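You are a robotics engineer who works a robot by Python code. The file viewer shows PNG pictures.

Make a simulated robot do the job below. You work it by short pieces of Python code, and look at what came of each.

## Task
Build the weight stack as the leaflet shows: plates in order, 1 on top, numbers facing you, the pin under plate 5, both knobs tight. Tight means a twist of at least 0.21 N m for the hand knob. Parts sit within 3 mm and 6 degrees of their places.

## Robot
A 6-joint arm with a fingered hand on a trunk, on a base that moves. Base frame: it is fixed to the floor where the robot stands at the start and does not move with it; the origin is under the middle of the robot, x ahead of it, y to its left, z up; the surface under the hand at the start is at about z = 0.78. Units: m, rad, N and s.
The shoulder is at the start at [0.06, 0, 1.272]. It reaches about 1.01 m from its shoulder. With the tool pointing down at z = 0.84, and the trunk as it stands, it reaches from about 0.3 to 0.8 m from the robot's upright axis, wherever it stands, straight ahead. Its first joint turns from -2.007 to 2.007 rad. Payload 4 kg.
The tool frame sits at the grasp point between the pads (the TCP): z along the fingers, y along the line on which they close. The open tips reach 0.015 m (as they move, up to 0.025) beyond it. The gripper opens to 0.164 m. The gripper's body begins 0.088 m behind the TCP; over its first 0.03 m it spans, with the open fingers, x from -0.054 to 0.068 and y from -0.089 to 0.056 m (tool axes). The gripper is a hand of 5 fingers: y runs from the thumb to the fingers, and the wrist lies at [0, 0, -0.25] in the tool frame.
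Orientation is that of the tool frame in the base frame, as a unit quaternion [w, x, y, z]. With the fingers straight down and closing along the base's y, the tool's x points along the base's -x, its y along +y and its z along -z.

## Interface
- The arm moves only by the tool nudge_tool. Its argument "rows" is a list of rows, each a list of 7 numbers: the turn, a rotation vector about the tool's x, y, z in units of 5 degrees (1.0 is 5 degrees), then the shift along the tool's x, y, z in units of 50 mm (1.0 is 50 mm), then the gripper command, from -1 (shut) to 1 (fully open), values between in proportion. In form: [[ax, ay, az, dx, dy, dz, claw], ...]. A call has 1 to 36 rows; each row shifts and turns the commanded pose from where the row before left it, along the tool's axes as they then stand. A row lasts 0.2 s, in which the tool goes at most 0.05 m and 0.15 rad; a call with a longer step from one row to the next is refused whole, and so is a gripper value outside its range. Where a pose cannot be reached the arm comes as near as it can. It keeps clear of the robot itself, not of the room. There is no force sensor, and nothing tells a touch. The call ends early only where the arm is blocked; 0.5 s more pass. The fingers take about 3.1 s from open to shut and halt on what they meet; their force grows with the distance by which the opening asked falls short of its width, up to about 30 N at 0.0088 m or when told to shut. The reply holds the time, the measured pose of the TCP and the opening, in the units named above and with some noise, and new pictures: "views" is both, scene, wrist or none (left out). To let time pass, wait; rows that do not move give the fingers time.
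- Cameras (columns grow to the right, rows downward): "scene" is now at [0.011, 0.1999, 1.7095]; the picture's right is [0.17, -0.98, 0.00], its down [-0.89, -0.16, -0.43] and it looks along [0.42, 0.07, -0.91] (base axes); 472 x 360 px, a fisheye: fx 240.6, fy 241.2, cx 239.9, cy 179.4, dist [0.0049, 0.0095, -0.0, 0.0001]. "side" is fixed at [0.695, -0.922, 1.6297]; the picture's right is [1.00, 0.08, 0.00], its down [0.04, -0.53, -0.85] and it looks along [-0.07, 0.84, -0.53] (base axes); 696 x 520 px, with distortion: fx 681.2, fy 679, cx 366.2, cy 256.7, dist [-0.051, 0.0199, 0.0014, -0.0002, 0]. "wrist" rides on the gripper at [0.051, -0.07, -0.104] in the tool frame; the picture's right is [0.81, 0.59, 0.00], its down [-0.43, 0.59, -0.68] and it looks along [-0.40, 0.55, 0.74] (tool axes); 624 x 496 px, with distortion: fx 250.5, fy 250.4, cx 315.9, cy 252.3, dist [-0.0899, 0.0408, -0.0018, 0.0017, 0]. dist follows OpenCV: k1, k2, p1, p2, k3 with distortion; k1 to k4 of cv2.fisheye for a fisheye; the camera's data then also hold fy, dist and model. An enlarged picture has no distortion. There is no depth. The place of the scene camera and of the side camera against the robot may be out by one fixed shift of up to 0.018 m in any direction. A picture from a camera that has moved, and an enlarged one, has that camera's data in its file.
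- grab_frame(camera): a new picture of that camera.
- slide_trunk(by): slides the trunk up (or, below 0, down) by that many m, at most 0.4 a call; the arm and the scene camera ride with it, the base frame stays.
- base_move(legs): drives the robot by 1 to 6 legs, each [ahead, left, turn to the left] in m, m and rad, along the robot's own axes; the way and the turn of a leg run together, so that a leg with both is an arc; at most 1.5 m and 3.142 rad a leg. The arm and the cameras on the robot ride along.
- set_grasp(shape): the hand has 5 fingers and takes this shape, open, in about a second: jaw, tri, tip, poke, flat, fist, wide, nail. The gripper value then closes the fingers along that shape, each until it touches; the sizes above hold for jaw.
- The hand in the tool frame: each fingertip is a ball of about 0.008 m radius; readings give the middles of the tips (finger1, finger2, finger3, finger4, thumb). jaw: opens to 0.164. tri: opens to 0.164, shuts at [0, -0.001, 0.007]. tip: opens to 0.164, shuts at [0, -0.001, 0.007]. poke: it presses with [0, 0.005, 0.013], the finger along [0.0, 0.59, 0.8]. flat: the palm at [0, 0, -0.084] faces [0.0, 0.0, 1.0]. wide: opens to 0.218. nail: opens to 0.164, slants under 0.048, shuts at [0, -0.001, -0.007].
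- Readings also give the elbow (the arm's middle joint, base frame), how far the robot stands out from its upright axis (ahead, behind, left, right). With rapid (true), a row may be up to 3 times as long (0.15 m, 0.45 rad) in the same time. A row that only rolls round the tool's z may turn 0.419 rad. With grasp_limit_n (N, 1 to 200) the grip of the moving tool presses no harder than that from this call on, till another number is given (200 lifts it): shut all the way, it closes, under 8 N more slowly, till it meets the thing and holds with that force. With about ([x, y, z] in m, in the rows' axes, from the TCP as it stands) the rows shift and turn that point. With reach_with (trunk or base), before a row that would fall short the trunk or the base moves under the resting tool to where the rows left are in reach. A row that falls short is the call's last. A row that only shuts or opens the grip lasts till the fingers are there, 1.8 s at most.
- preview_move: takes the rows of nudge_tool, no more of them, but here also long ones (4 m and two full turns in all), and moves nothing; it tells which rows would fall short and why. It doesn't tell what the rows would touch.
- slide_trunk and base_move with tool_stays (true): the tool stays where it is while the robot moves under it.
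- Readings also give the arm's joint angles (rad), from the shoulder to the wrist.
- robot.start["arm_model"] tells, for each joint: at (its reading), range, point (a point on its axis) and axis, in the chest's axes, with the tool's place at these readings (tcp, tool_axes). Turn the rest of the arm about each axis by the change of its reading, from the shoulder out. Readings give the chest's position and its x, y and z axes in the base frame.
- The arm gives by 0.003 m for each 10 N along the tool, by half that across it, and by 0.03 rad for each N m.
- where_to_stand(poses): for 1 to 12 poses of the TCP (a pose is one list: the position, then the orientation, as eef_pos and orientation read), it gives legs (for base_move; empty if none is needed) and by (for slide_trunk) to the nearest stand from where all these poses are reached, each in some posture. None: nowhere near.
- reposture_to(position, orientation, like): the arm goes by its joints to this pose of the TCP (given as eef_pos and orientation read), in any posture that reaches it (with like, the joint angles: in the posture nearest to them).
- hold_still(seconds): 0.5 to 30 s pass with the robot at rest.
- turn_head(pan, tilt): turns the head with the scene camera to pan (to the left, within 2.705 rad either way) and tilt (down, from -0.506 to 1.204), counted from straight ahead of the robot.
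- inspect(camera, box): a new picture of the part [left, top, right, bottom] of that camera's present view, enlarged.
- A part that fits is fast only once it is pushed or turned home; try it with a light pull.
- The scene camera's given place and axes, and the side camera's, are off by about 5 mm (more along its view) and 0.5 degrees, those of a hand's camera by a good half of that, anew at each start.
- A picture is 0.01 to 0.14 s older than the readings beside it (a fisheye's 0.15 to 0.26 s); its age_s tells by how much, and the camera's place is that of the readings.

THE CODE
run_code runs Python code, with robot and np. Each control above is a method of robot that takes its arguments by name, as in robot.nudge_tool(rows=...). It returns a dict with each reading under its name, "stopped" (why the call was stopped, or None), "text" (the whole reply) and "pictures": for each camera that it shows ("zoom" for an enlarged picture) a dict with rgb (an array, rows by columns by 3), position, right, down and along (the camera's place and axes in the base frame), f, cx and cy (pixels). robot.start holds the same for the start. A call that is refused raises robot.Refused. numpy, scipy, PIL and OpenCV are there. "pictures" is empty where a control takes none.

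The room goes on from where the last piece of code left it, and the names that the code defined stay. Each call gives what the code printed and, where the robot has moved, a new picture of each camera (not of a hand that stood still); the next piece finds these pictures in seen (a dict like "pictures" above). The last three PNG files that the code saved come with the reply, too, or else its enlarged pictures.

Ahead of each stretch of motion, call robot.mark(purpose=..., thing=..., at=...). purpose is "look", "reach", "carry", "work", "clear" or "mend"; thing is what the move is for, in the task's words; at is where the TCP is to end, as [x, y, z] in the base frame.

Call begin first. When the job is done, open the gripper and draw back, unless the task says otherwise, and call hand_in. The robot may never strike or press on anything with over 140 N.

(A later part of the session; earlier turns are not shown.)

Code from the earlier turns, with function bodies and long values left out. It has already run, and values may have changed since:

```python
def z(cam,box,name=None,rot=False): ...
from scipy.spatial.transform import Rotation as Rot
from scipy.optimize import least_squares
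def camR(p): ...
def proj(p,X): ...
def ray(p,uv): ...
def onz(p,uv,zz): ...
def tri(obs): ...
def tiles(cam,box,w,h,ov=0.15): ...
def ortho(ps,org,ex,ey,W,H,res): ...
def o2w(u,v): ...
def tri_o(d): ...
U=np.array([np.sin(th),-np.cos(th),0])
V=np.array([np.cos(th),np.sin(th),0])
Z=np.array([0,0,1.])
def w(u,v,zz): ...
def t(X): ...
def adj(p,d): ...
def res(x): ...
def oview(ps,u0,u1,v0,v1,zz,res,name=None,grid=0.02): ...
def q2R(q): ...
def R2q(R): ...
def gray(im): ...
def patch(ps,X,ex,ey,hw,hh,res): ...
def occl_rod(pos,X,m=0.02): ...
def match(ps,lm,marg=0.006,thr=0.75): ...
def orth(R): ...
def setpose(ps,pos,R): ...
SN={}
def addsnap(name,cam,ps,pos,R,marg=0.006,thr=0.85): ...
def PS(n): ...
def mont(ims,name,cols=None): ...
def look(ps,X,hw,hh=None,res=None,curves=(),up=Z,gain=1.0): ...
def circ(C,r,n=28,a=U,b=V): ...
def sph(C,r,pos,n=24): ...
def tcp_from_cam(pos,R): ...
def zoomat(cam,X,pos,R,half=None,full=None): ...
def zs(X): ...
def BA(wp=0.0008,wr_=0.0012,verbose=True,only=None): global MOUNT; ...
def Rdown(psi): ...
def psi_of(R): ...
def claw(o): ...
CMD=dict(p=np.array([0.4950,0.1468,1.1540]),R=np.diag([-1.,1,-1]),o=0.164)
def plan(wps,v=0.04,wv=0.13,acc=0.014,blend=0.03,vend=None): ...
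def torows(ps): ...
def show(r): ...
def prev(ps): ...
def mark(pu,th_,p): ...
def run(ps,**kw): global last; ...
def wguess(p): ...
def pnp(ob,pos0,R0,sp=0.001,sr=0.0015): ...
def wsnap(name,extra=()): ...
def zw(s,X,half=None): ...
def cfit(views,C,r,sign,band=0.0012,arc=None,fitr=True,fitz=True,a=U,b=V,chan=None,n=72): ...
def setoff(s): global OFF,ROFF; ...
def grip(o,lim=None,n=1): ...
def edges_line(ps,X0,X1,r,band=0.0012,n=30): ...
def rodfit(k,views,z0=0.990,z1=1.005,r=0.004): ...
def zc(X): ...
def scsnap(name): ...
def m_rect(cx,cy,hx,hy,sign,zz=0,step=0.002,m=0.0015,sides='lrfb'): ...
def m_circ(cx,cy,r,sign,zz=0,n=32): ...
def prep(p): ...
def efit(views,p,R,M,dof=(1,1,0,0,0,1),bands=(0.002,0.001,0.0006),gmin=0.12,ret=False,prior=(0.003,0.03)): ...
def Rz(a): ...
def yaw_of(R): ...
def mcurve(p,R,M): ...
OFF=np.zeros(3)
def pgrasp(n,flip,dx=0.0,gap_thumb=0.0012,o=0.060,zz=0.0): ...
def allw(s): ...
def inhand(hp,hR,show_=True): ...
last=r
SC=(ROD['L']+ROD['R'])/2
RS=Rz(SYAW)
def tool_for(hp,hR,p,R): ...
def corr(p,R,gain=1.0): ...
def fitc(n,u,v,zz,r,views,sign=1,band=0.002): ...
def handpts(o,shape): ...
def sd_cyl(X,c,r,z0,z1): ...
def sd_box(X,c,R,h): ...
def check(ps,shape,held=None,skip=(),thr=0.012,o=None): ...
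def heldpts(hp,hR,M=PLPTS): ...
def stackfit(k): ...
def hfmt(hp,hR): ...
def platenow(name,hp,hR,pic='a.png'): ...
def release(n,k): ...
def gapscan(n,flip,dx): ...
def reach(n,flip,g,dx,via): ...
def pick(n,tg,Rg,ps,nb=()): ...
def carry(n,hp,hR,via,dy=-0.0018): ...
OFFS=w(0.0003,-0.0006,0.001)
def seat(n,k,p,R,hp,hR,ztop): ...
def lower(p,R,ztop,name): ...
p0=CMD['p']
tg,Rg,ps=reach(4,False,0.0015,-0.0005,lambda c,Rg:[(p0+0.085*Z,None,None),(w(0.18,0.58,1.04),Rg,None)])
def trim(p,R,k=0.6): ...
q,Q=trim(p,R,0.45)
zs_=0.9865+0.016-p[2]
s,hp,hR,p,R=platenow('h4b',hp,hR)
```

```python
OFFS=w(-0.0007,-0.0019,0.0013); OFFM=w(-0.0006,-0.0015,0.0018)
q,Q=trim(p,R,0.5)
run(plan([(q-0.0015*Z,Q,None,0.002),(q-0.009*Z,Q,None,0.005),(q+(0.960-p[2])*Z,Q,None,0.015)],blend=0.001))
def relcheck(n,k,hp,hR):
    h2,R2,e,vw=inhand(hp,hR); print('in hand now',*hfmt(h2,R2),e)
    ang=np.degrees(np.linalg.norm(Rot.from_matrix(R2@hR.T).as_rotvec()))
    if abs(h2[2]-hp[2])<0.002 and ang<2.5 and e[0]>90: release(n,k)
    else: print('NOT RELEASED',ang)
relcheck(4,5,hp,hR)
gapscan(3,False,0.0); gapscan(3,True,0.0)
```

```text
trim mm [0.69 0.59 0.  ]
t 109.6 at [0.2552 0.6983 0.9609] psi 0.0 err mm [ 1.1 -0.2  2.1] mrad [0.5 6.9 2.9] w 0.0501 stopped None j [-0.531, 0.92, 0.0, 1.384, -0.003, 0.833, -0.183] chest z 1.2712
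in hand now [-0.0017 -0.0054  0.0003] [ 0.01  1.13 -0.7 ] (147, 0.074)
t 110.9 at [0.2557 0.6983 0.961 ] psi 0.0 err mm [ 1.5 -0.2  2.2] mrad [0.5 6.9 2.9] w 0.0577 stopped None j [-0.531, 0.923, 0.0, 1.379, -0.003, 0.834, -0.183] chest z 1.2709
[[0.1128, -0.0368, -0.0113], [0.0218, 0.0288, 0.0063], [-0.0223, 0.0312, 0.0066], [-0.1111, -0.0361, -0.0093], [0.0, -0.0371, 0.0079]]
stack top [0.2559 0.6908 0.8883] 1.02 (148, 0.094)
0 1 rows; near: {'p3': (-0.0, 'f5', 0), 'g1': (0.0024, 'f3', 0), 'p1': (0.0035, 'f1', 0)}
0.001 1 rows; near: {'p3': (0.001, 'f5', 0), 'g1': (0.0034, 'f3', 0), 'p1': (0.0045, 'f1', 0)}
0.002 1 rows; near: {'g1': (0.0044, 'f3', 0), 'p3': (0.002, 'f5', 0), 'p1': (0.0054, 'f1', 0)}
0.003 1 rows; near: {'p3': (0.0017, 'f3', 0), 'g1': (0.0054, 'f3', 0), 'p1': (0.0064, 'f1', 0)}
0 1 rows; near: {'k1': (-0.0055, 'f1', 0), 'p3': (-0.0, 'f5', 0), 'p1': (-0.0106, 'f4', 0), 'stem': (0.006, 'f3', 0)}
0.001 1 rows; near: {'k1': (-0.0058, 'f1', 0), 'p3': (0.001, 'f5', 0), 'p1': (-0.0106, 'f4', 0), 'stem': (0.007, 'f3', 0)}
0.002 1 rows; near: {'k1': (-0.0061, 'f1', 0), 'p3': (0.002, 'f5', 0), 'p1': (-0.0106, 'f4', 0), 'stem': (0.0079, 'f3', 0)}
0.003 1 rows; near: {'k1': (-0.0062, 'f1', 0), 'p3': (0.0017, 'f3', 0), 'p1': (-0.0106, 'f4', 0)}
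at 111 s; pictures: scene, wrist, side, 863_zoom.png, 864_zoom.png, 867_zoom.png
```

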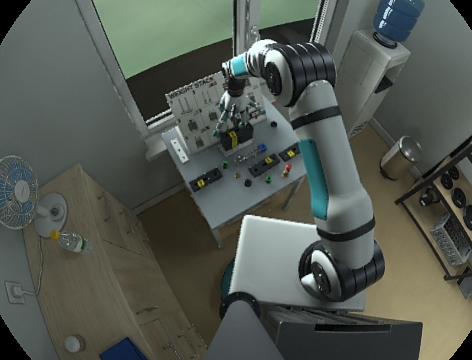

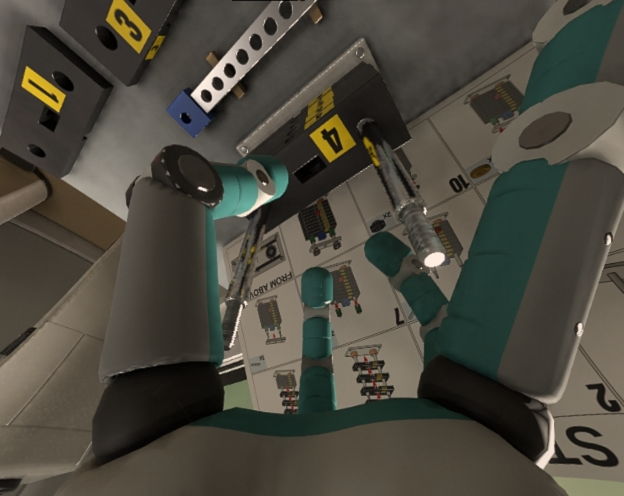

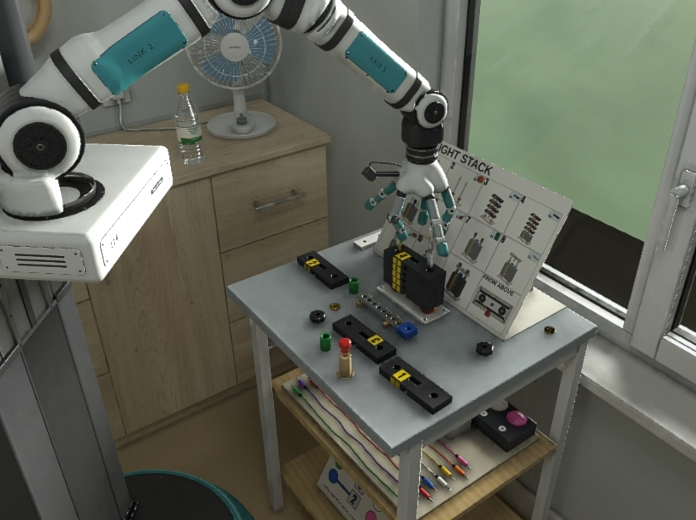

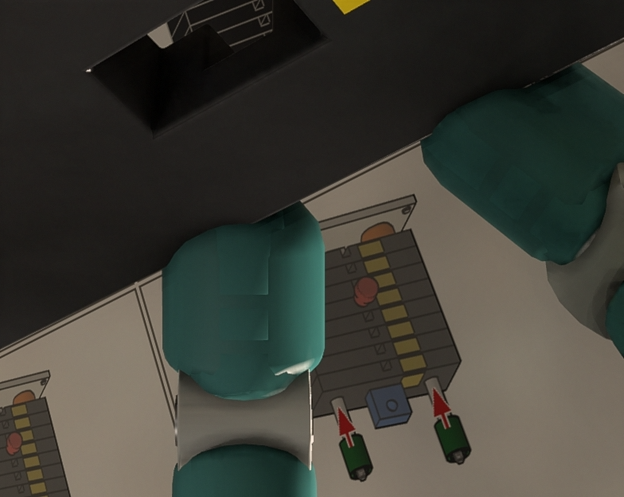

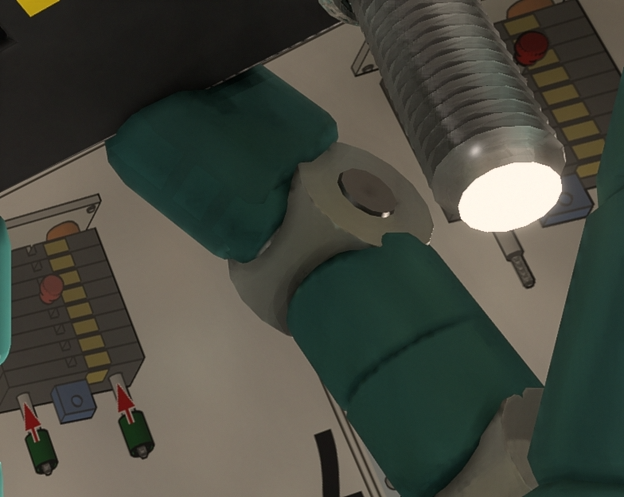

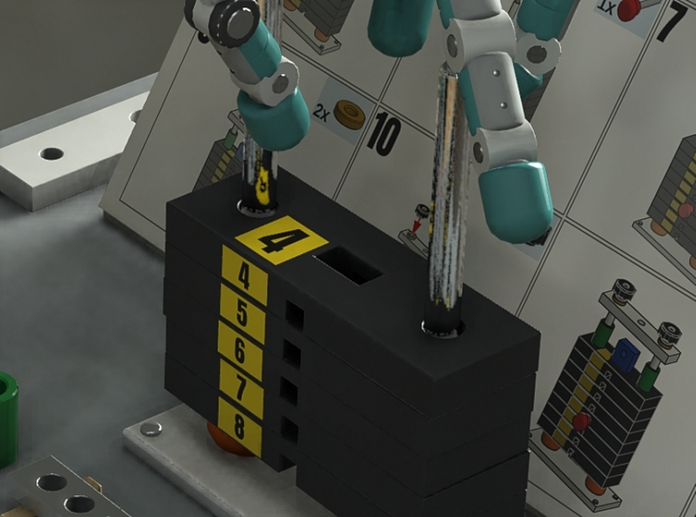

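```python
p0=CMD['p']
tg,Rg,ps=reach(3,False,0.0022,0.0,lambda c,Rg:[(p0+0.088*Z,None,None),(w(0.28,0.575,1.048),Rdown(-80),None),(c+0.15*Z,Rdown(-165),None)])
out=check(ps,'tri',thr=0.008,skip=('table','p3'))
assert all(v[0]>0.003 for v in out.values())
hp,hR=pick(3,tg,Rg,ps,(1,))
assert hp[2]<0.0003 and abs(hp[0])<0.003
s,hp,hR,p,R=carry(3,hp,hR,lambda p0,tg,Rg:[(p0+0.08*Z,None,None),(p0+0.14*Z,Rdown(-160),None),(w(0.29,0.55,1.04),Rdown(-85),None),(w(0.26,0.66,1.055),Rdown(-10),None)],dy=-0.0014)
```

```text
32 rows; near: {'rodL': (0.0079, 'f1', 0), 'rodR': (0.0069, 'f4', 0), 'p3': (0.0007, 'f3', 31), 'g1': (0.0056, 'f3', 31), 'p1': (0.0066, 'f1', 31)}
every row is in reach
fingertips at the last pose, as now bent (base frame): [[0.701, 0.066, 0.808], [0.591, 0.084, 0.791], [0.559, 0.114, 0.791], [0.545, 0.225, 0.807], [0.623, 0.146, 0.791]]
32 rows; near: {'rodL': (0.0079, 'f1', 0), 'rodR': (0.0069, 'f4', 0), 'g1': (0.0056, 'f3', 31), 'p1': (0.0066, 'f1', 31)}
t 117.9 at [0.3022 0.5275 0.797 ] psi -176.7 err mm [ 0.6 -0.5  1.5] mrad [-0.9  1.8  4. ] w 0.0581 stopped None j [-0.37, 1.021, 0.0, 1.812, 0.009, 0.309, 2.73] chest z 1.2706
[[0.1113, -0.0362, -0.0092], [0.0218, 0.0298, 0.0062], [-0.0223, 0.0312, 0.0066], [-0.113, -0.0364, -0.0109], [0.0, -0.0371, 0.0079]]
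t 118.8 at [0.3012 0.5286 0.7975] psi -176.7 err mm [-0.4  0.5  2. ] mrad [-1.7  3.6  4. ] w 0.0496 stopped None j [-0.37, 1.023, 0.0, 1.812, 0.009, 0.307, 2.73] chest z 1.2705
[[0.1087, -0.0352, -0.0072], [0.0159, 0.0267, 0.0055], [-0.0155, 0.0273, 0.0048], [-0.1095, -0.035, -0.0073], [-0.0003, -0.0311, 0.0056]]
[-0.0003 -0.0015 -0.0009] [ 0.43  0.23 -0.  ] (177, 0.043)
plate 1 moved [-0.05  0.17  0.  ] 0.11 (197, 0.101)
29 rows; near: {'g1': (0.0086, 'f3', 0), 'p1': (0.0072, 'f1', 0), 'rodL': (0.0061, 'held', 28), 'rodR': (0.0061, 'held', 28)}
reach ok
t 125.1 at [0.2569 0.6953 1.0339] psi 0.4 err mm [ 1.3 -0.9  1.2] mrad [2.3 1.8 0.5] w 0.0491 stopped None j [-0.527, 0.785, 0.0, 1.415, 0.0, 0.927, -0.195] chest z 1.271
[[0.089, -0.0288, 0.0045], [0.0194, 0.0239, 0.0055], [-0.0171, 0.0235, 0.0051], [-0.0886, -0.0285, 0.0045], [-0.0002, -0.0331, 0.0067]]
h3 n 14 res 0.05 tcp [0.2554 0.6949 1.0342] -cmd mm [-0.2  -1.32  1.52] mrad [ 0.6  1.8 -2.4]
OFF [-0.2  -1.32  1.52] [ 0.6  1.8 -2.4]
in hand [ 0.0001 -0.0043  0.0004] [-0.15 -0.73 -0.65] (167, 0.06)
 holes-rods mm [array([ 0.36, -1.03,  5.59]), array([ 0.43, -0.2 ,  7.03])] rot [ 0.62 -0.86  0.5 ] (167, 0.06)
at 125 s; pictures: scene, wrist, side, a.png
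```

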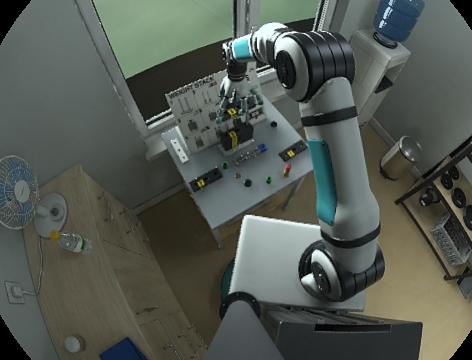

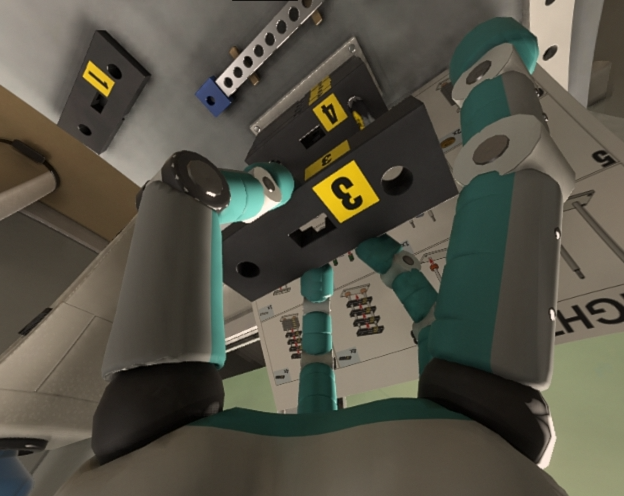

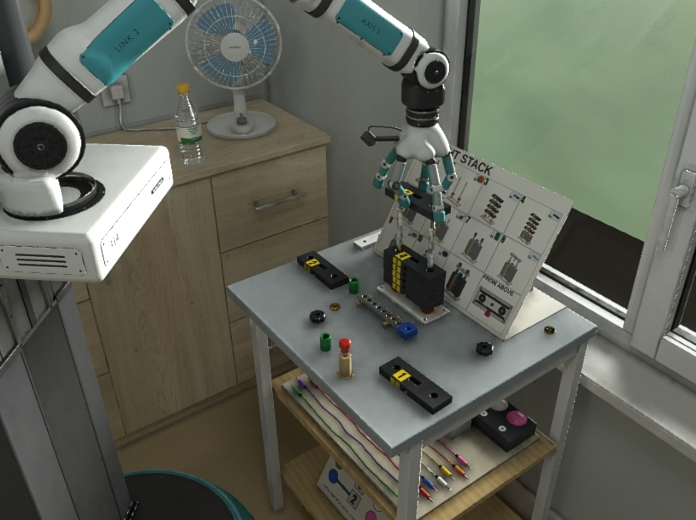

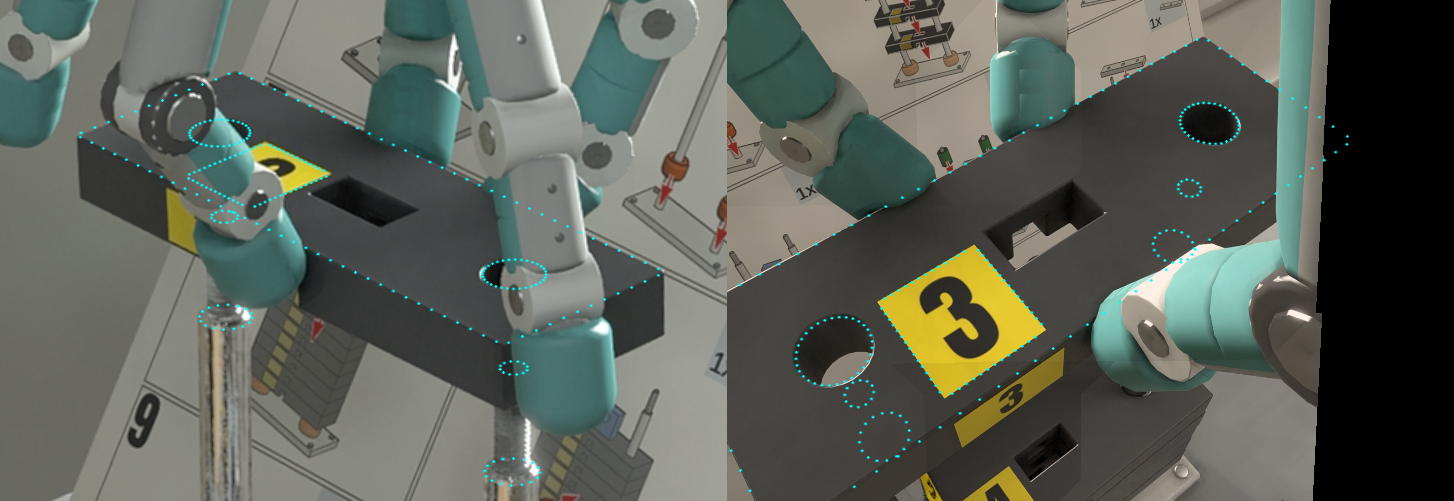

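```python
OFFS=w(-0.0002,-0.0013,0.0013); OFFM=w(-0.0002,-0.001,0.0018)
seat(3,6,p,R,hp,hR,0.960)
gapscan(2,False,0.0); gapscan(1,False,0.0)
```

```text
trim mm [-0.11  0.78  0.  ]
t 127.1 at [0.2557 0.6969 0.9615] psi -0.1 err mm [ 0.2 -0.   2.5] mrad [2.7 5.  1.8] w 0.0493 stopped None j [-0.524, 0.92, 0.0, 1.382, 0.019, 0.84, -0.202] chest z 1.271
in hand now [-0.0001 -0.0046 -0.0001] [-0.8  -1.37 -0.45] (139, 0.059)
t 128.4 at [0.2563 0.696  0.9607] psi -0.1 err mm [ 0.9 -1.   1.7] mrad [2.7 5.  1.8] w 0.0584 stopped None j [-0.524, 0.922, 0.0, 1.381, 0.019, 0.841, -0.202] chest z 1.2723
[[0.1113, -0.0361, -0.01], [0.0216, 0.0303, 0.007], [-0.0222, 0.0301, 0.007], [-0.1111, -0.0355, -0.0097], [-0.0001, -0.0376, 0.0072]]
stack top [0.255  0.6907 0.9045] 0.29 (158, 0.093)
0 1 rows; near: {'p2': (-0.0, 'f5', 0)}
0.001 1 rows; near: {'p2': (0.001, 'f5', 0)}
0.002 1 rows; near: {'p2': (0.002, 'f5', 0)}
0.003 1 rows; near: {'p2': (0.0017, 'f3', 0)}
0 1 rows; near: {'p1': (0.0, 'f5', 0)}
0.001 1 rows; near: {'p1': (0.001, 'f5', 0)}
0.002 1 rows; near: {'p1': (0.002, 'f5', 0)}
0.003 1 rows; near: {'p1': (0.0017, 'f3', 0)}
at 128 s; pictures: scene, wrist, side, 927_zoom.png, 928_zoom.png, 931_zoom.png
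```

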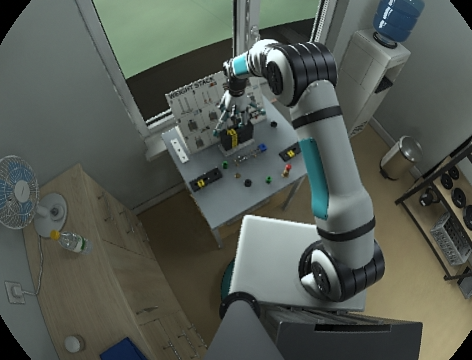

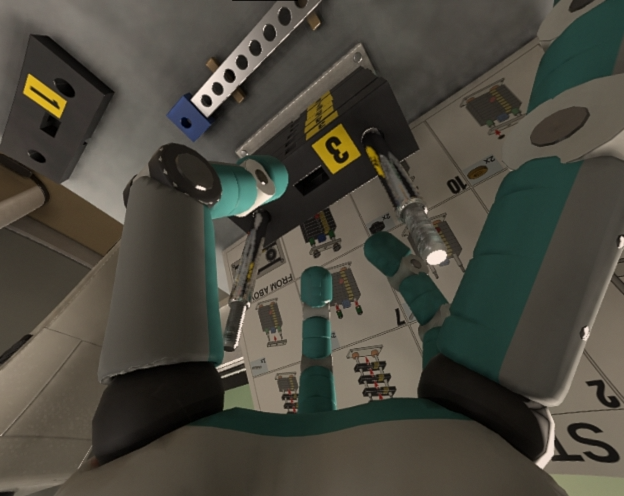

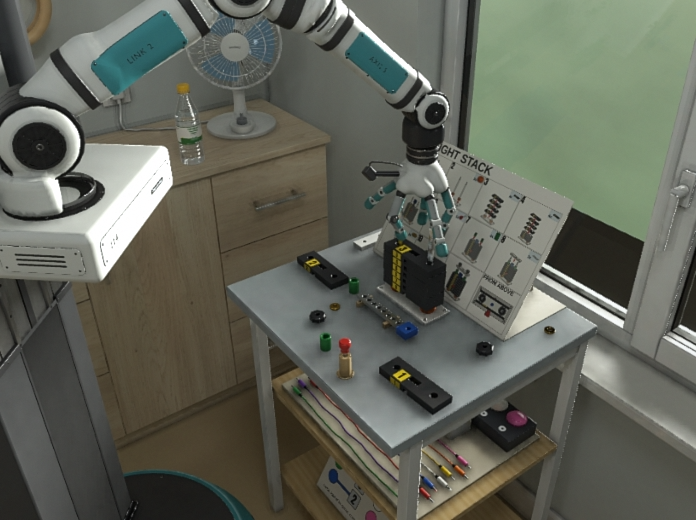

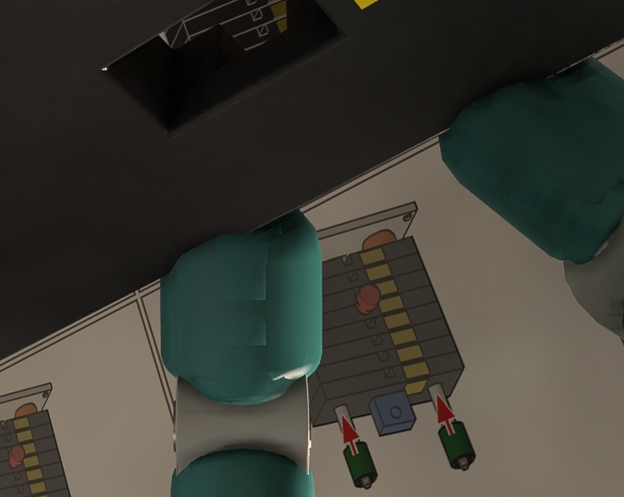

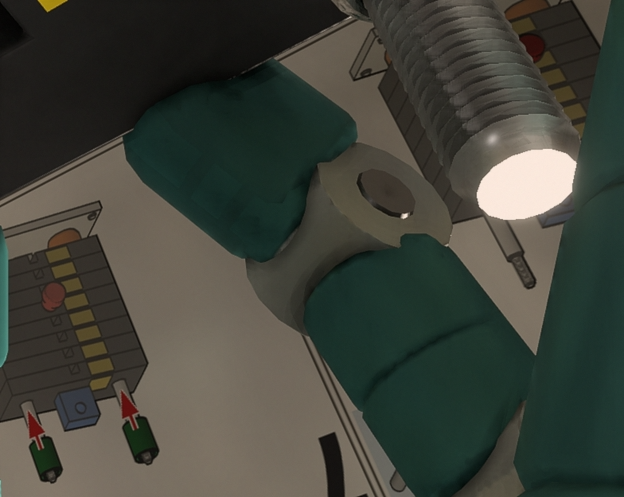

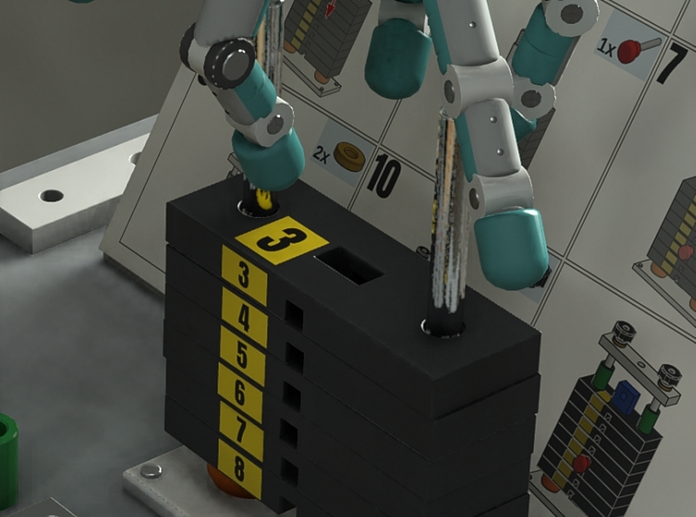

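```python
p0=CMD['p']
tg,Rg,ps=reach(2,False,0.0015,-0.0005,lambda c,Rg:[(p0+0.085*Z,None,None),(w(0.13,0.635,1.04),Rg,None)])
out=check(ps,'tri',thr=0.008,skip=('table','p2'))
assert all(v[0]>0.003 for v in out.values())
hp,hR=pick(2,tg,Rg,ps)
assert hp[2]<0.0003 and abs(hp[0])<0.003
s,hp,hR,p,R=carry(2,hp,hR,lambda p0,tg,Rg:[(p0+0.08*Z,None,None),(w(0.14,0.635,1.052),Rg,None)],dy=-0.0018)
```

```text
18 rows; near: {'rodL': (0.0076, 'f1', 0), 'p2': (0.0, 'f5', 16)}
every row is in reach
fingertips at the last pose, as now bent (base frame): [[0.387, 0.421, 0.809], [0.495, 0.399, 0.791], [0.525, 0.366, 0.791], [0.535, 0.255, 0.808], [0.46, 0.338, 0.791]]
18 rows; near: {'rodL': (0.0076, 'f1', 0)}
t 132.3 at [0.0495 0.6052 0.7983] psi 0.2 err mm [ 1.6 -0.8  2.8] mrad [-0.8  1.8 -3.3] w 0.0584 stopped None j [-0.883, 1.089, 0.0, 1.616, 0.003, 0.433, 0.157] chest z 1.2719
[[0.1131, -0.0361, -0.0113], [0.0216, 0.0303, 0.007], [-0.0222, 0.0301, 0.007], [-0.1119, -0.036, -0.0089], [-0.0001, -0.0376, 0.0072]]
t 134.4 at [0.0489 0.6051 0.7978] psi 0.3 err mm [ 1.  -0.9  2.3] mrad [-1.8 -0.8 -2.5] w 0.0498 stopped None j [-0.883, 1.091, 0.0, 1.614, 0.003, 0.433, 0.159] chest z 1.2719
[[0.0932, -0.0301, 0.0033], [0.0155, 0.0246, 0.0052], [-0.0152, 0.0241, 0.0059], [-0.0949, -0.031, 0.0024], [-0.0006, -0.0333, 0.0069]]
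[-0.0011 -0.004  -0.    ] [ 0.7  -0.02 -0.28] (178, 0.054)
15 rows; near: {'rodL': (0.0061, 'held', 14), 'rodR': (0.0061, 'held', 14)}
reach ok
t 138.5 at [0.2563 0.698  1.0377] psi 0.3 err mm [ 2.1 -0.5  4.1] mrad [0.3 0.8 3.6] w 0.05 stopped None j [-0.529, 0.784, 0.0, 1.41, 0.003, 0.93, -0.195] chest z 1.2719
[[0.0892, -0.0295, 0.0056], [0.0166, 0.0228, 0.0048], [-0.0158, 0.023, 0.0043], [-0.0949, -0.031, 0.0024], [0.0005, -0.0345, 0.0053]]
h2 n 15 res 0.04 tcp [0.254  0.697  1.0372] -cmd mm [-0.23 -1.47  3.61] mrad [ 0.3 -0.1  2.6]
OFF [-0.23 -1.47  3.61] [ 0.3 -0.1  2.6]
in hand [-0.001  -0.0052  0.0011] [-0.36  0.84 -0.3 ] (167, 0.081)
 holes-rods mm [array([-0.43,  0.55,  9.28]), array([-0.35,  0.85,  7.85])] rot [1.08 0.86 0.17] (167, 0.081)
at 139 s; pictures: scene, wrist, side, a.png
```

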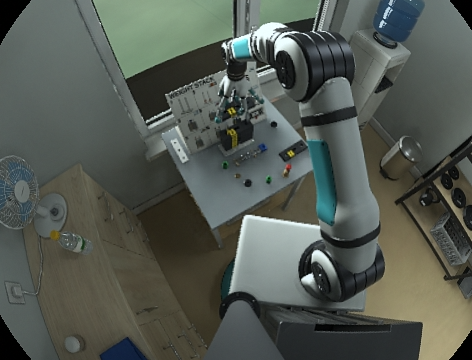

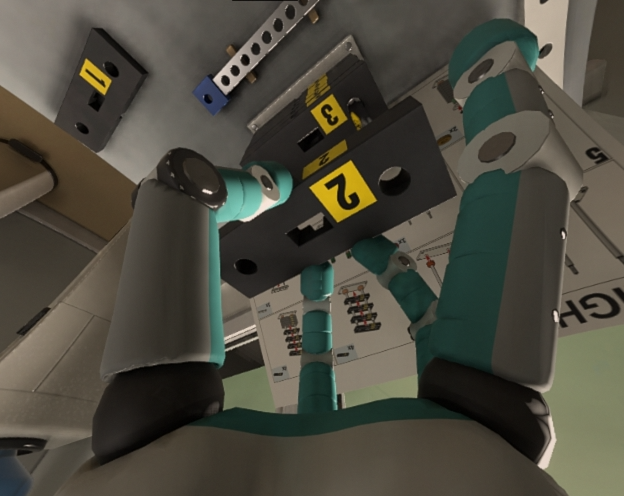

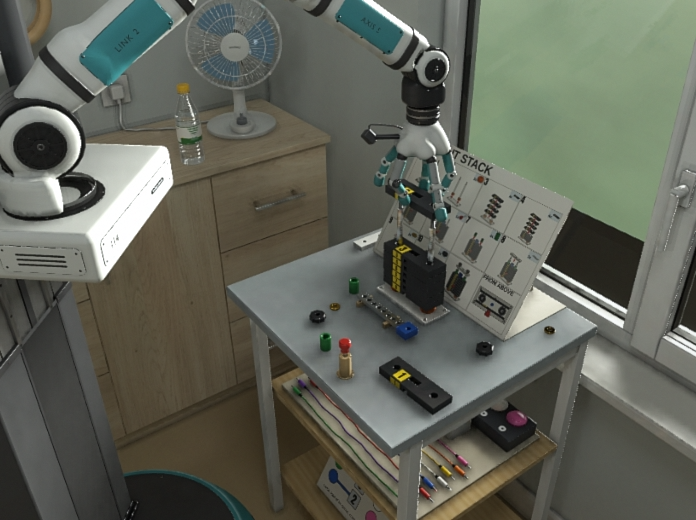

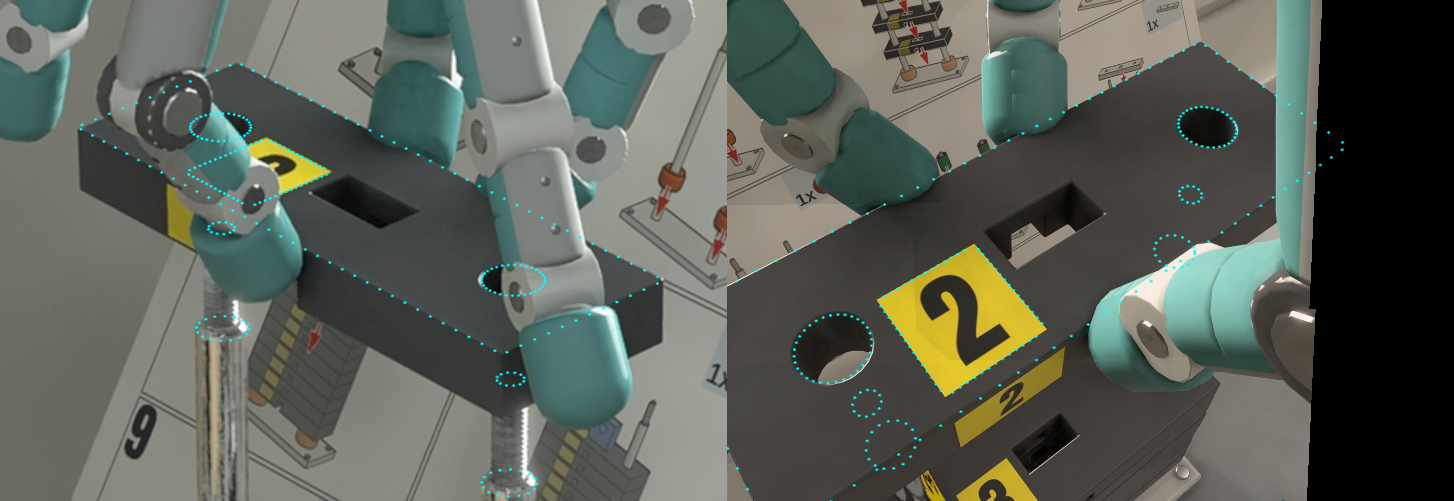

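```python
OFFS=w(-0.0002,-0.0013,0.0028); OFFM=w(-0.0002,-0.001,0.003)
seat(2,7,p,R,hp,hR,0.9595)
assert CMD['o']>0.05
p0=CMD['p']
tg,Rg,ps=reach(1,False,0.0015,-0.0005,lambda c,Rg:[(p0+0.085*Z,None,None),(w(0.38,0.60,1.04),Rg,None)])
out=check(ps,'tri',thr=0.008,skip=('table','p1'))
assert all(v[0]>0.003 for v in out.values())
hp,hR=pick(1,tg,Rg,ps)
assert hp[2]<0.0003 and abs(hp[0])<0.003
s,hp,hR,p,R=carry(1,hp,hR,lambda p0,tg,Rg:[(p0+0.08*Z,None,None),(w(0.35,0.60,1.052),Rg,None)],dy=-0.0016)
```

```text
trim mm [ 0.1  -0.48  0.  ]
t 140.7 at [0.2544 0.6963 0.9598] psi -0.1 err mm [ 0.1 -1.7  2.7] mrad [ 2.3  5.9 -2.2] w 0.05 stopped None j [-0.536, 0.922, 0.0, 1.384, -0.014, 0.833, -0.169] chest z 1.2719
in hand now [-0.0012 -0.0059  0.0006] [-1.24 -1.17  0.26] (124, 0.075)
t 142.0 at [0.254  0.6983 0.9593] psi -0.1 err mm [-0.3  0.3  2.2] mrad [ 4.2  6.7 -2.2] w 0.0588 stopped None j [-0.538, 0.925, 0.0, 1.379, -0.014, 0.838, -0.168] chest z 1.272
[[0.1113, -0.0368, -0.0089], [0.0224, 0.0299, 0.0067], [-0.0225, 0.0299, 0.007], [-0.1123, -0.0356, -0.0105], [-0.0003, -0.0372, 0.0058]]
stack top [0.2549 0.6912 0.9206] 0.61 (115, 0.094)
18 rows; near: {'rodL': (0.0073, 'f1', 0), 'rodR': (0.0063, 'f4', 0), 'p1': (0.0, 'f5', 16)}
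every row is in reach
fingertips at the last pose, as now bent (base frame): [[0.599, 0.057, 0.805], [0.709, 0.041, 0.79], [0.74, 0.01, 0.789], [0.757, -0.1, 0.806], [0.677, -0.022, 0.79]]
18 rows; near: {'rodL': (0.0073, 'f1', 0), 'rodR': (0.0063, 'f4', 0)}
t 146.1 at [0.4585 0.5324 0.7962] psi 3.8 err mm [-0.6  0.2  1.9] mrad [ 0.9  2.7 -1. ] w 0.0591 stopped None j [-0.106, 1.126, 0.0, 1.534, 0.007, 0.48, -0.682] chest z 1.2721
[[0.1131, -0.0372, -0.0107], [0.023, 0.0305, 0.0068], [-0.0225, 0.0299, 0.007], [-0.1127, -0.0372, -0.0107], [-0.0003, -0.0372, 0.0058]]
t 148.0 at [0.4579 0.5332 0.7961] psi 3.6 err mm [-1.3  1.   1.8] mrad [-0.9  1.8 -3.6] w 0.0496 stopped None j [-0.106, 1.127, 0.0, 1.532, 0.005, 0.482, -0.681] chest z 1.272
[[0.0943, -0.0313, 0.0018], [0.0136, 0.0244, 0.0049], [-0.0139, 0.0237, 0.0054], [-0.0968, -0.0322, 0.0024], [0.0005, -0.0347, 0.0068]]
[-0.0024 -0.0048 -0.0019] [ 0.48 -0.11 -0.36] (178, 0.05)
15 rows; near: {'rodL': (0.0046, 'held', 14), 'rodR': (0.0046, 'held', 14)}
reach ok
t 152.0 at [0.2546 0.6996 1.031 ] psi 0.0 err mm [1.7 0.5 0.8] mrad [-0.1  4.1  0.5] w 0.0488 stopped None j [-0.529, 0.798, 0.0, 1.4, 0.01, 0.934, -0.195] chest z 1.2711
[[0.0893, -0.0298, 0.0051], [0.0149, 0.0218, 0.0063], [-0.0155, 0.022, 0.006], [-0.0968, -0.0322, 0.0024], [0.0003, -0.0351, 0.0057]]
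h1 n 13 res 0.04 tcp [0.2527 0.698  1.0318] -cmd mm [-0.19 -1.12  1.67] mrad [-2.3  4.7 -0.7]
OFF [-0.19 -1.12  1.67] [-2.3  4.7 -0.7]
in hand [-0.0026 -0.0062 -0.001 ] [-0.51  0.4  -0.15] (172, 0.073)
 holes-rods mm [array([-0.09,  0.84,  6.08]), array([-0.  ,  0.42,  4.78])] rot [ 0.86  0.78 -0.26] (172, 0.073)
at 152 s; pictures: scene, wrist, side, a.png
```

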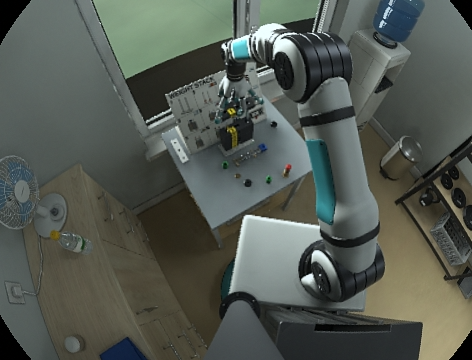

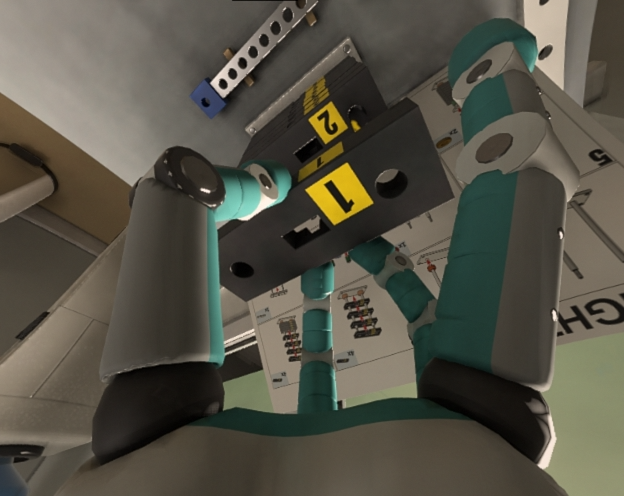

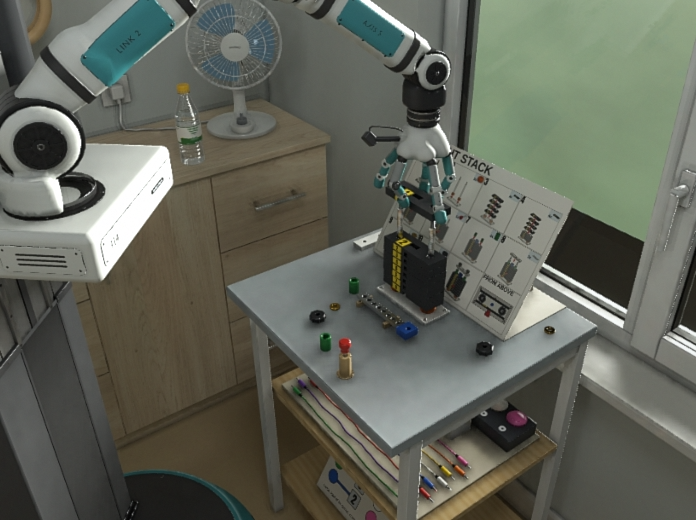

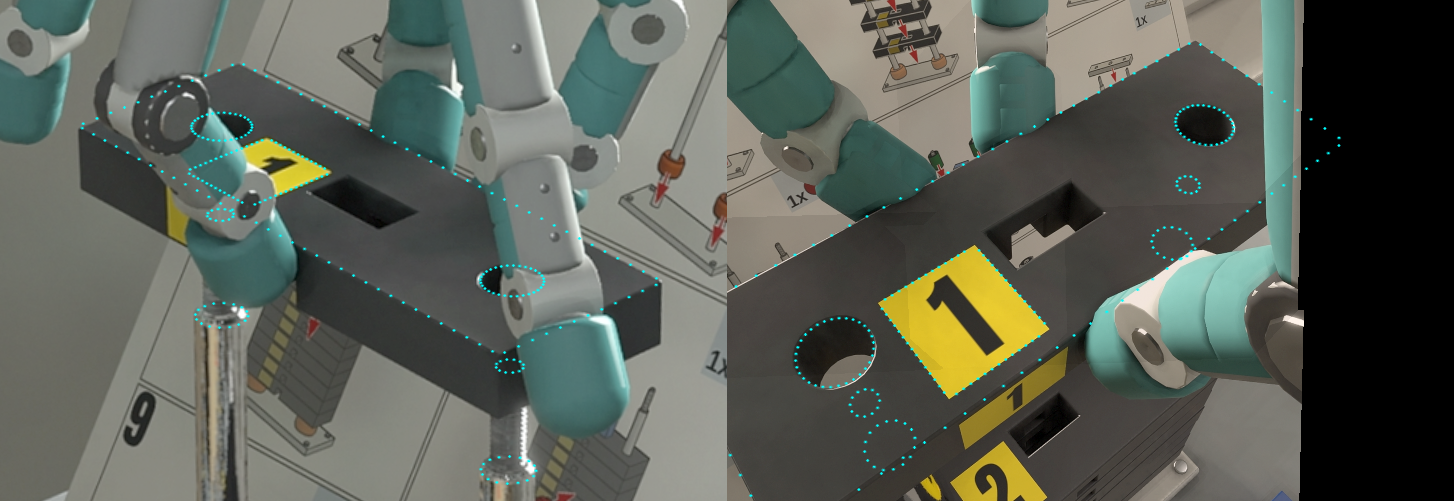

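```python
OFFS=w(-0.0002,-0.0012,0.002); OFFM=w(-0.0002,-0.001,0.0022)
seat(1,8,p,R,hp,hR,0.962)
X=w(0.275,0.607,0.795)
sv=setpose(tiles('side',[345,280,430,350],116,86),SN['side']['pos'],SN['side']['R'])
ims=[oview(v,0.175,0.375,0.575,0.635,zz,0.00016,grid=0.01) for v,zz in((sv,0.7965),(PS('w1'),0.7965),(PS('h1'),0.7965))]
mont(ims,'a.png',1)
mont([look(sv,X,0.075,0.06,res=0.00014,gain=1.3)],'b.png')
```

```text
trim mm [-0.17 -0.36  0.  ]
t 154.1 at [0.2543 0.6981 0.9609] psi 0.0 err mm [ 1.5 -0.7  1.6] mrad [ 0.6  7.4 -3.7] w 0.0491 stopped None j [-0.534, 0.925, 0.0, 1.374, -0.005, 0.848, -0.18] chest z 1.2711
in hand now [-0.0024 -0.0066 -0.0008] [-0.64  0.51 -0.44] (142, 0.043)
t 155.4 at [0.2539 0.6987 0.9632] psi 0.0 err mm [1.2 0.  3.9] mrad [-2.   8.4 -3.7] w 0.0586 stopped None j [-0.534, 0.927, 0.0, 1.368, -0.007, 0.853, -0.18] chest z 1.2723
[[0.1105, -0.0363, -0.01], [0.0219, 0.03, 0.0071], [-0.0218, 0.0291, 0.0072], [-0.1089, -0.0367, -0.0067], [0.0008, -0.0379, 0.0072]]
stack top [0.254  0.6922 0.9359] 0.66 (82, 0.089)
at 155 s; pictures: scene, wrist, side, a.png, b.png
```

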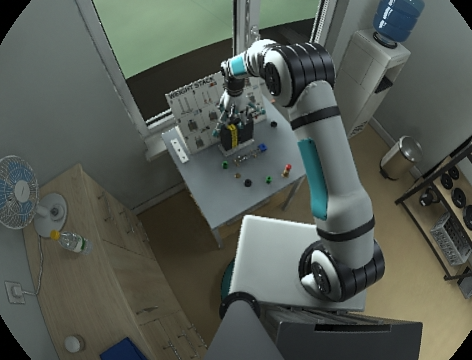

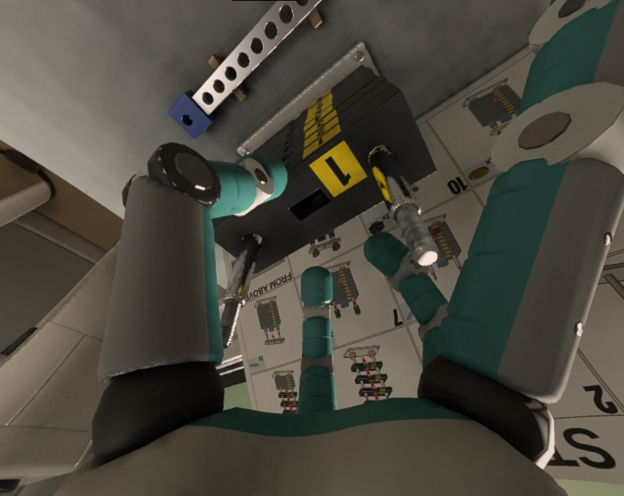

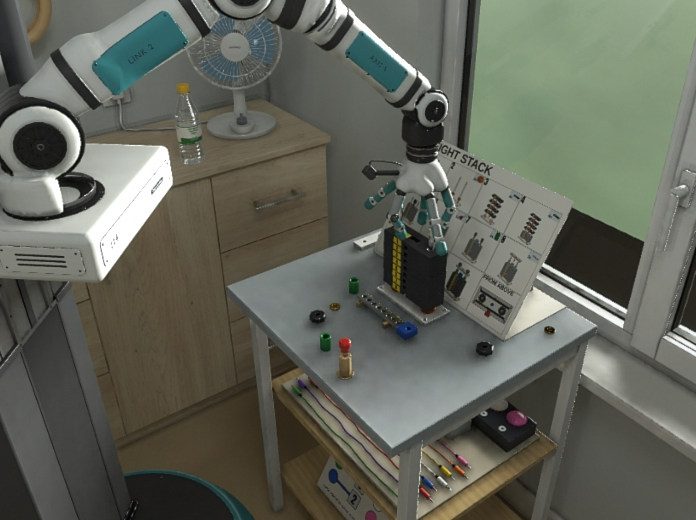

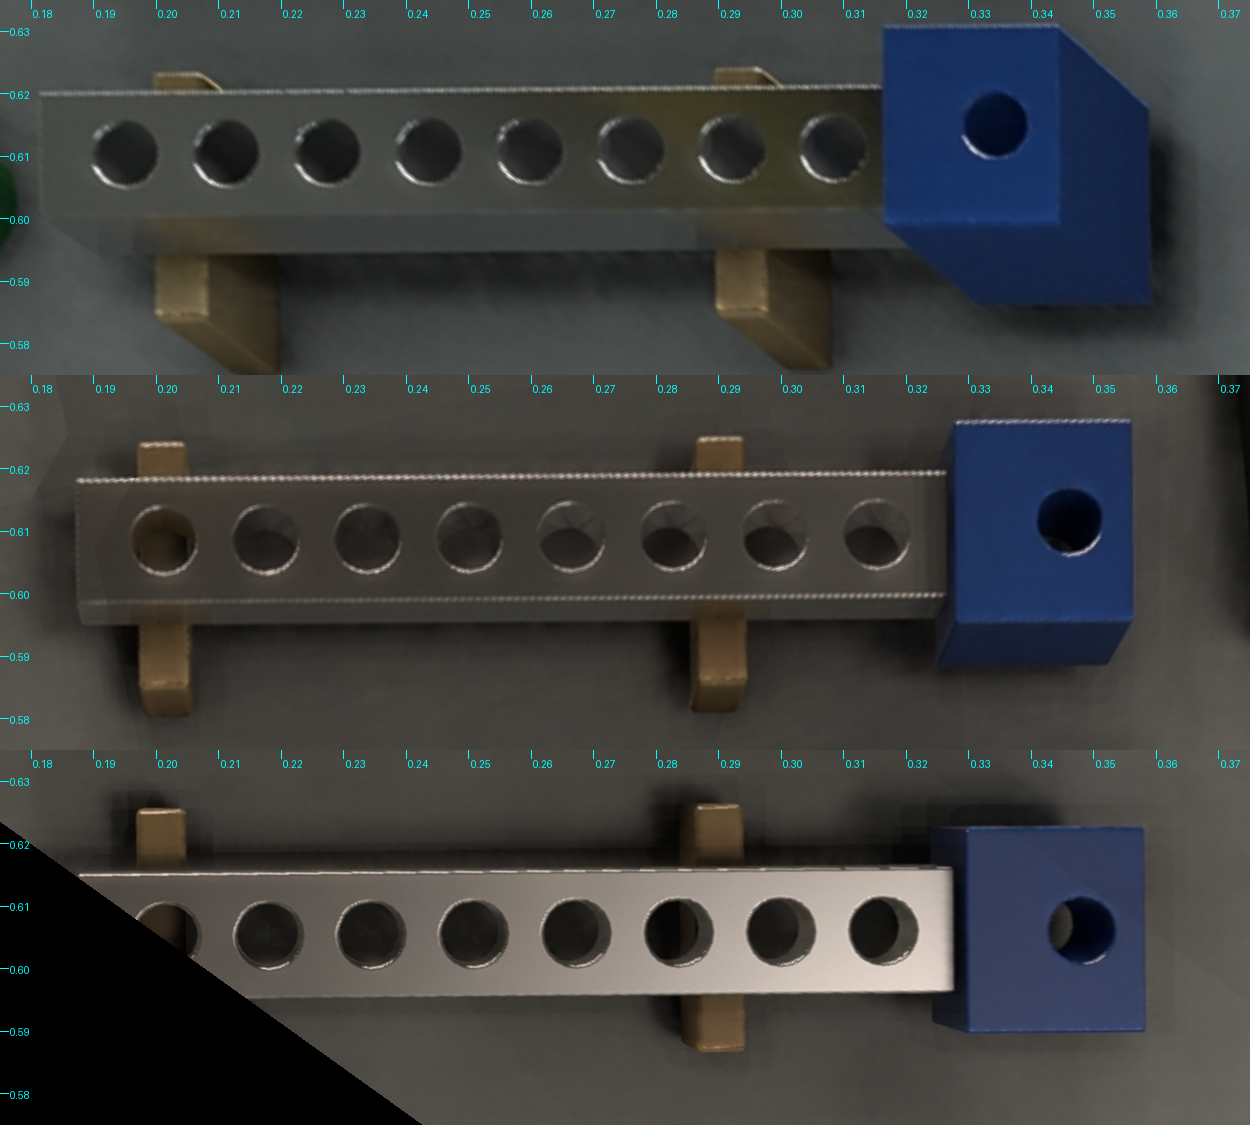

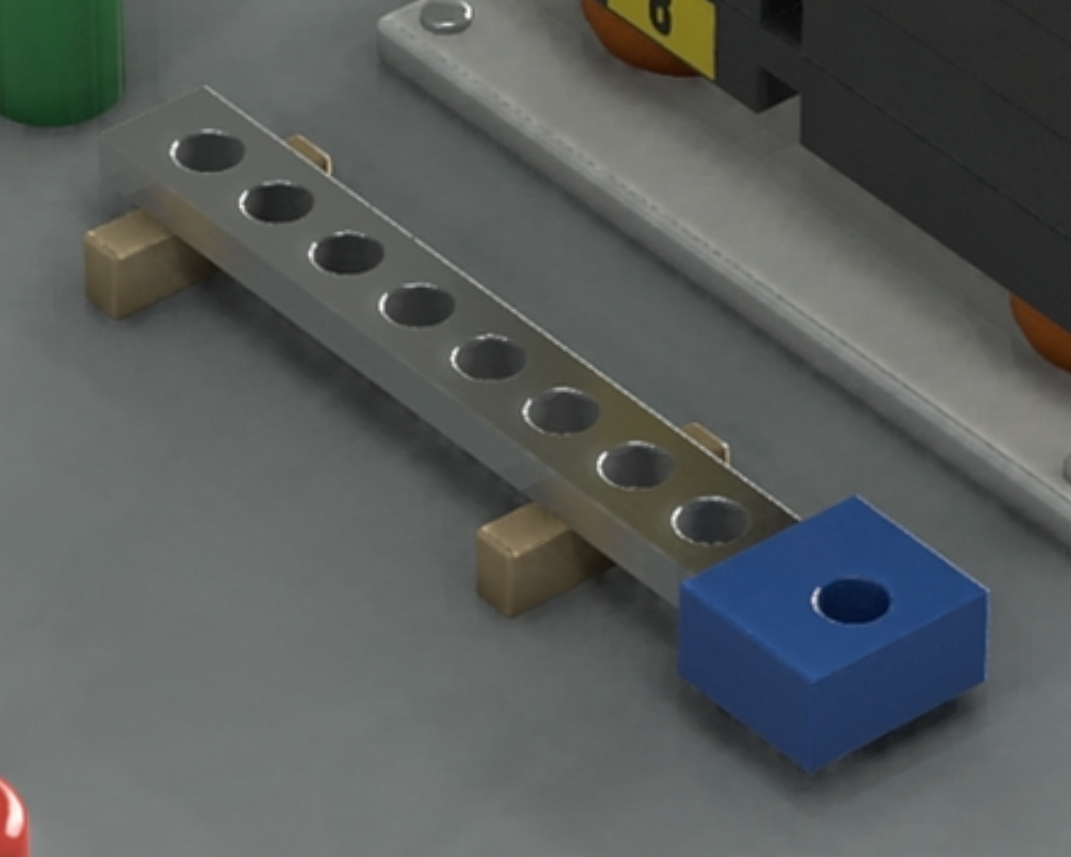

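```python
AM=robot.start['arm_model']; JI=[0,1,3,4,5,6]
A_at=np.array(AM['at']);A_pt=np.array(AM['point']);A_ax=np.array(AM['axis']);A_rg=np.array(AM['range'])
def fk(j,ch,allp=False):
    R=np.eye(3);p=np.zeros(3);pts_=[]
    for i in JI:
        pts_.append(R@A_pt[i]+p+ch)
        Ri=Rot.from_rotvec(A_ax[i]/np.linalg.norm(A_ax[i])*(j[i]-A_at[i])).as_matrix(); p=p+R@(A_pt[i]-Ri@A_pt[i]); R=R@Ri
    out=(R@np.array(AM['tcp'])+p+ch,R@orth(np.array(AM['tool_axes']).T))
    return out+(pts_,) if allp else out
def ik(p,R,ch,j0):
    def f(x):
        j=np.zeros(7);j[JI]=x; a,B=fk(j,ch); return np.r_[a-p,0.2*Rot.from_matrix(B@R.T).as_rotvec(),1e-4*(x-np.array(j0)[JI])]
    so=least_squares(f,np.array(j0,float)[JI]); j=np.zeros(7); j[JI]=so.x
    return j,float(np.linalg.norm(so.fun[:6])),float(min(np.min(j[JI]-A_rg[JI,0]),np.min(A_rg[JI,1]-j[JI])))
CH=np.array(last['chest position']); print(fk(last['joint angles'],CH)[0],last['eef_pos'])
# stem frame: origin at the head's shoulder, mid-plane; x toward the head, z along the holes
MS=np.vstack([m_circ(-0.0115-0.016*i,0,0.005,0,zz=0.004,n=16) for i in range(8)]+[m_rect(0.014,0,0.014,0.016,0,zz=0.008),m_circ(0.018,0,0.005,1,zz=0.008,n=20),m_rect(-0.068,0,0.068,0.0098,0,zz=0.004,step=0.004,sides='lfb')])
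views=[sv,PS('w1'),PS('h1')]
for i in(0,3,7):
    C,rr,e=cfit(views,w(0.3135-0.016*i,0.6058-0.00013*i,0.8025),0.005,0,band=0.0012); print(np.round(t(C),4),rr,e)
C,rr,e=cfit(views,w(0.343,0.606,0.8065),0.005,1,band=0.0012); print(np.round(t(C),4),rr,e)
STp,STR,e=efit(views,w(0.325,0.6058,0.7985),Rz(0.46),MS,dof=(1,1,1,0,0,1),bands=(0.002,0.001,0.0006)); print(t(STp),yaw_of(STR),e)
mont([look(v,STp-0.055*U,0.09,0.03,res=0.00014,curves=[mcurve(STp,STR,MS)],up=V if i else Z) for i,v in enumerate(views[:2])]+[look(views[2],STp-0.055*U,0.09,0.03,res=0.00014,curves=[mcurve(STp,STR,MS)],up=V)],'a.png',1)
RUP=np.stack([Z,-RS[:,0],np.cross(Z,-RS[:,0])],1); print(t(RUP.T))
for psi in(-54,18,90):
    Rp=Rdown(psi+0.46); hR_=Rp.T@STR; Rf=RUP@hR_.T
    for dz in(-0.1,-0.2):
        ch=CH+dz*Z; j=last['joint angles']; out=[]
        for f in np.linspace(0,1,9):
            R_=Rp@Rot.from_rotvec(f*Rot.from_matrix(Rp.T@Rf).as_rotvec()).as_matrix(); p_=w(0.33,0.6,0.95)*(1-f)+w(0.255,0.684,1.10)*f
            j,e,m=ik(p_,R_,ch,j); out.append(round(m,2))
        j2,e,m=ik(w(0.255,0.684,0.985),Rf,ch,j); print(psi,dz,out,np.round(j,2),np.round(j2,2),round(m,2))
```

```text
[0.69334555 0.26626617 0.96566512] [0.693, 0.2692, 0.9632]
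[0.3142 0.6068 0.8022] 0.005047468180167545 0.15981918605323778
[0.2659 0.6063 0.8023] 0.004973902393939837 0.15232502932028155
[0.2015 0.6059 0.8022] 0.004934242273787053 0.07727207998343089
[0.3437 0.607  0.8063] 0.005025923470303972 0.09241881389850744
[0.32542067 0.60681654 0.79836967] 0.455857953905526 (539, 0.128)
[[ 0.          0.          1.        ]
 [-0.99998043 -0.00625639  0.        ]
 [ 0.00625639 -0.99998043  0.        ]]
-54 -0.1 [0.58, 0.71, 0.57, 0.44, 0.34, 0.04, -0.21, -0.42, -0.62] [-0.4   0.49  0.    2.3  -3.49  1.23  2.63] [-0.4   0.83  0.    2.18 -3.47  1.45  2.55] -0.61
-54 -0.2 [0.38, 0.59, 0.54, 0.46, 0.39, 0.3, -0.18, -0.46, -0.67] [-0.4   0.22  0.    2.31 -3.53  1.    2.73] [-0.4   0.54  0.    2.29 -3.48  1.27  2.62] -0.62
18 -0.1 [0.58, 0.71, 0.57, 0.44, 0.34, 0.04, -0.21, -0.42, -0.62] [-0.4   0.49  0.    2.3  -3.48  1.23  1.37] [-0.4   0.84  0.    2.18 -3.47  1.45  1.3 ] -0.61
18 -0.2 [0.38, 0.59, 0.54, 0.46, 0.39, 0.3, -0.18, -0.46, -0.67] [-0.4   0.22  0.    2.31 -3.53  1.    1.47] [-0.4   0.54  0.    2.29 -3.48  1.27  1.36] -0.62
90 -0.1 [0.58, 0.71, 0.57, 0.44, 0.34, 0.04, -0.21, -0.42, -0.62] [-0.4   0.49  0.    2.3  -3.49  1.23  0.12] [-0.4   0.84  0.    2.18 -3.47  1.45  0.04] -0.61
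90 -0.2 [0.38, 0.59, 0.54, 0.46, 0.39, 0.3, -0.18, -0.46, -0.67] [-0.4   0.22  0.    2.31 -3.53  1.    0.22] [-0.4   0.54  0.    2.29 -3.48  1.27  0.1 ] -0.62
at 155 s; pictures: a.png
```

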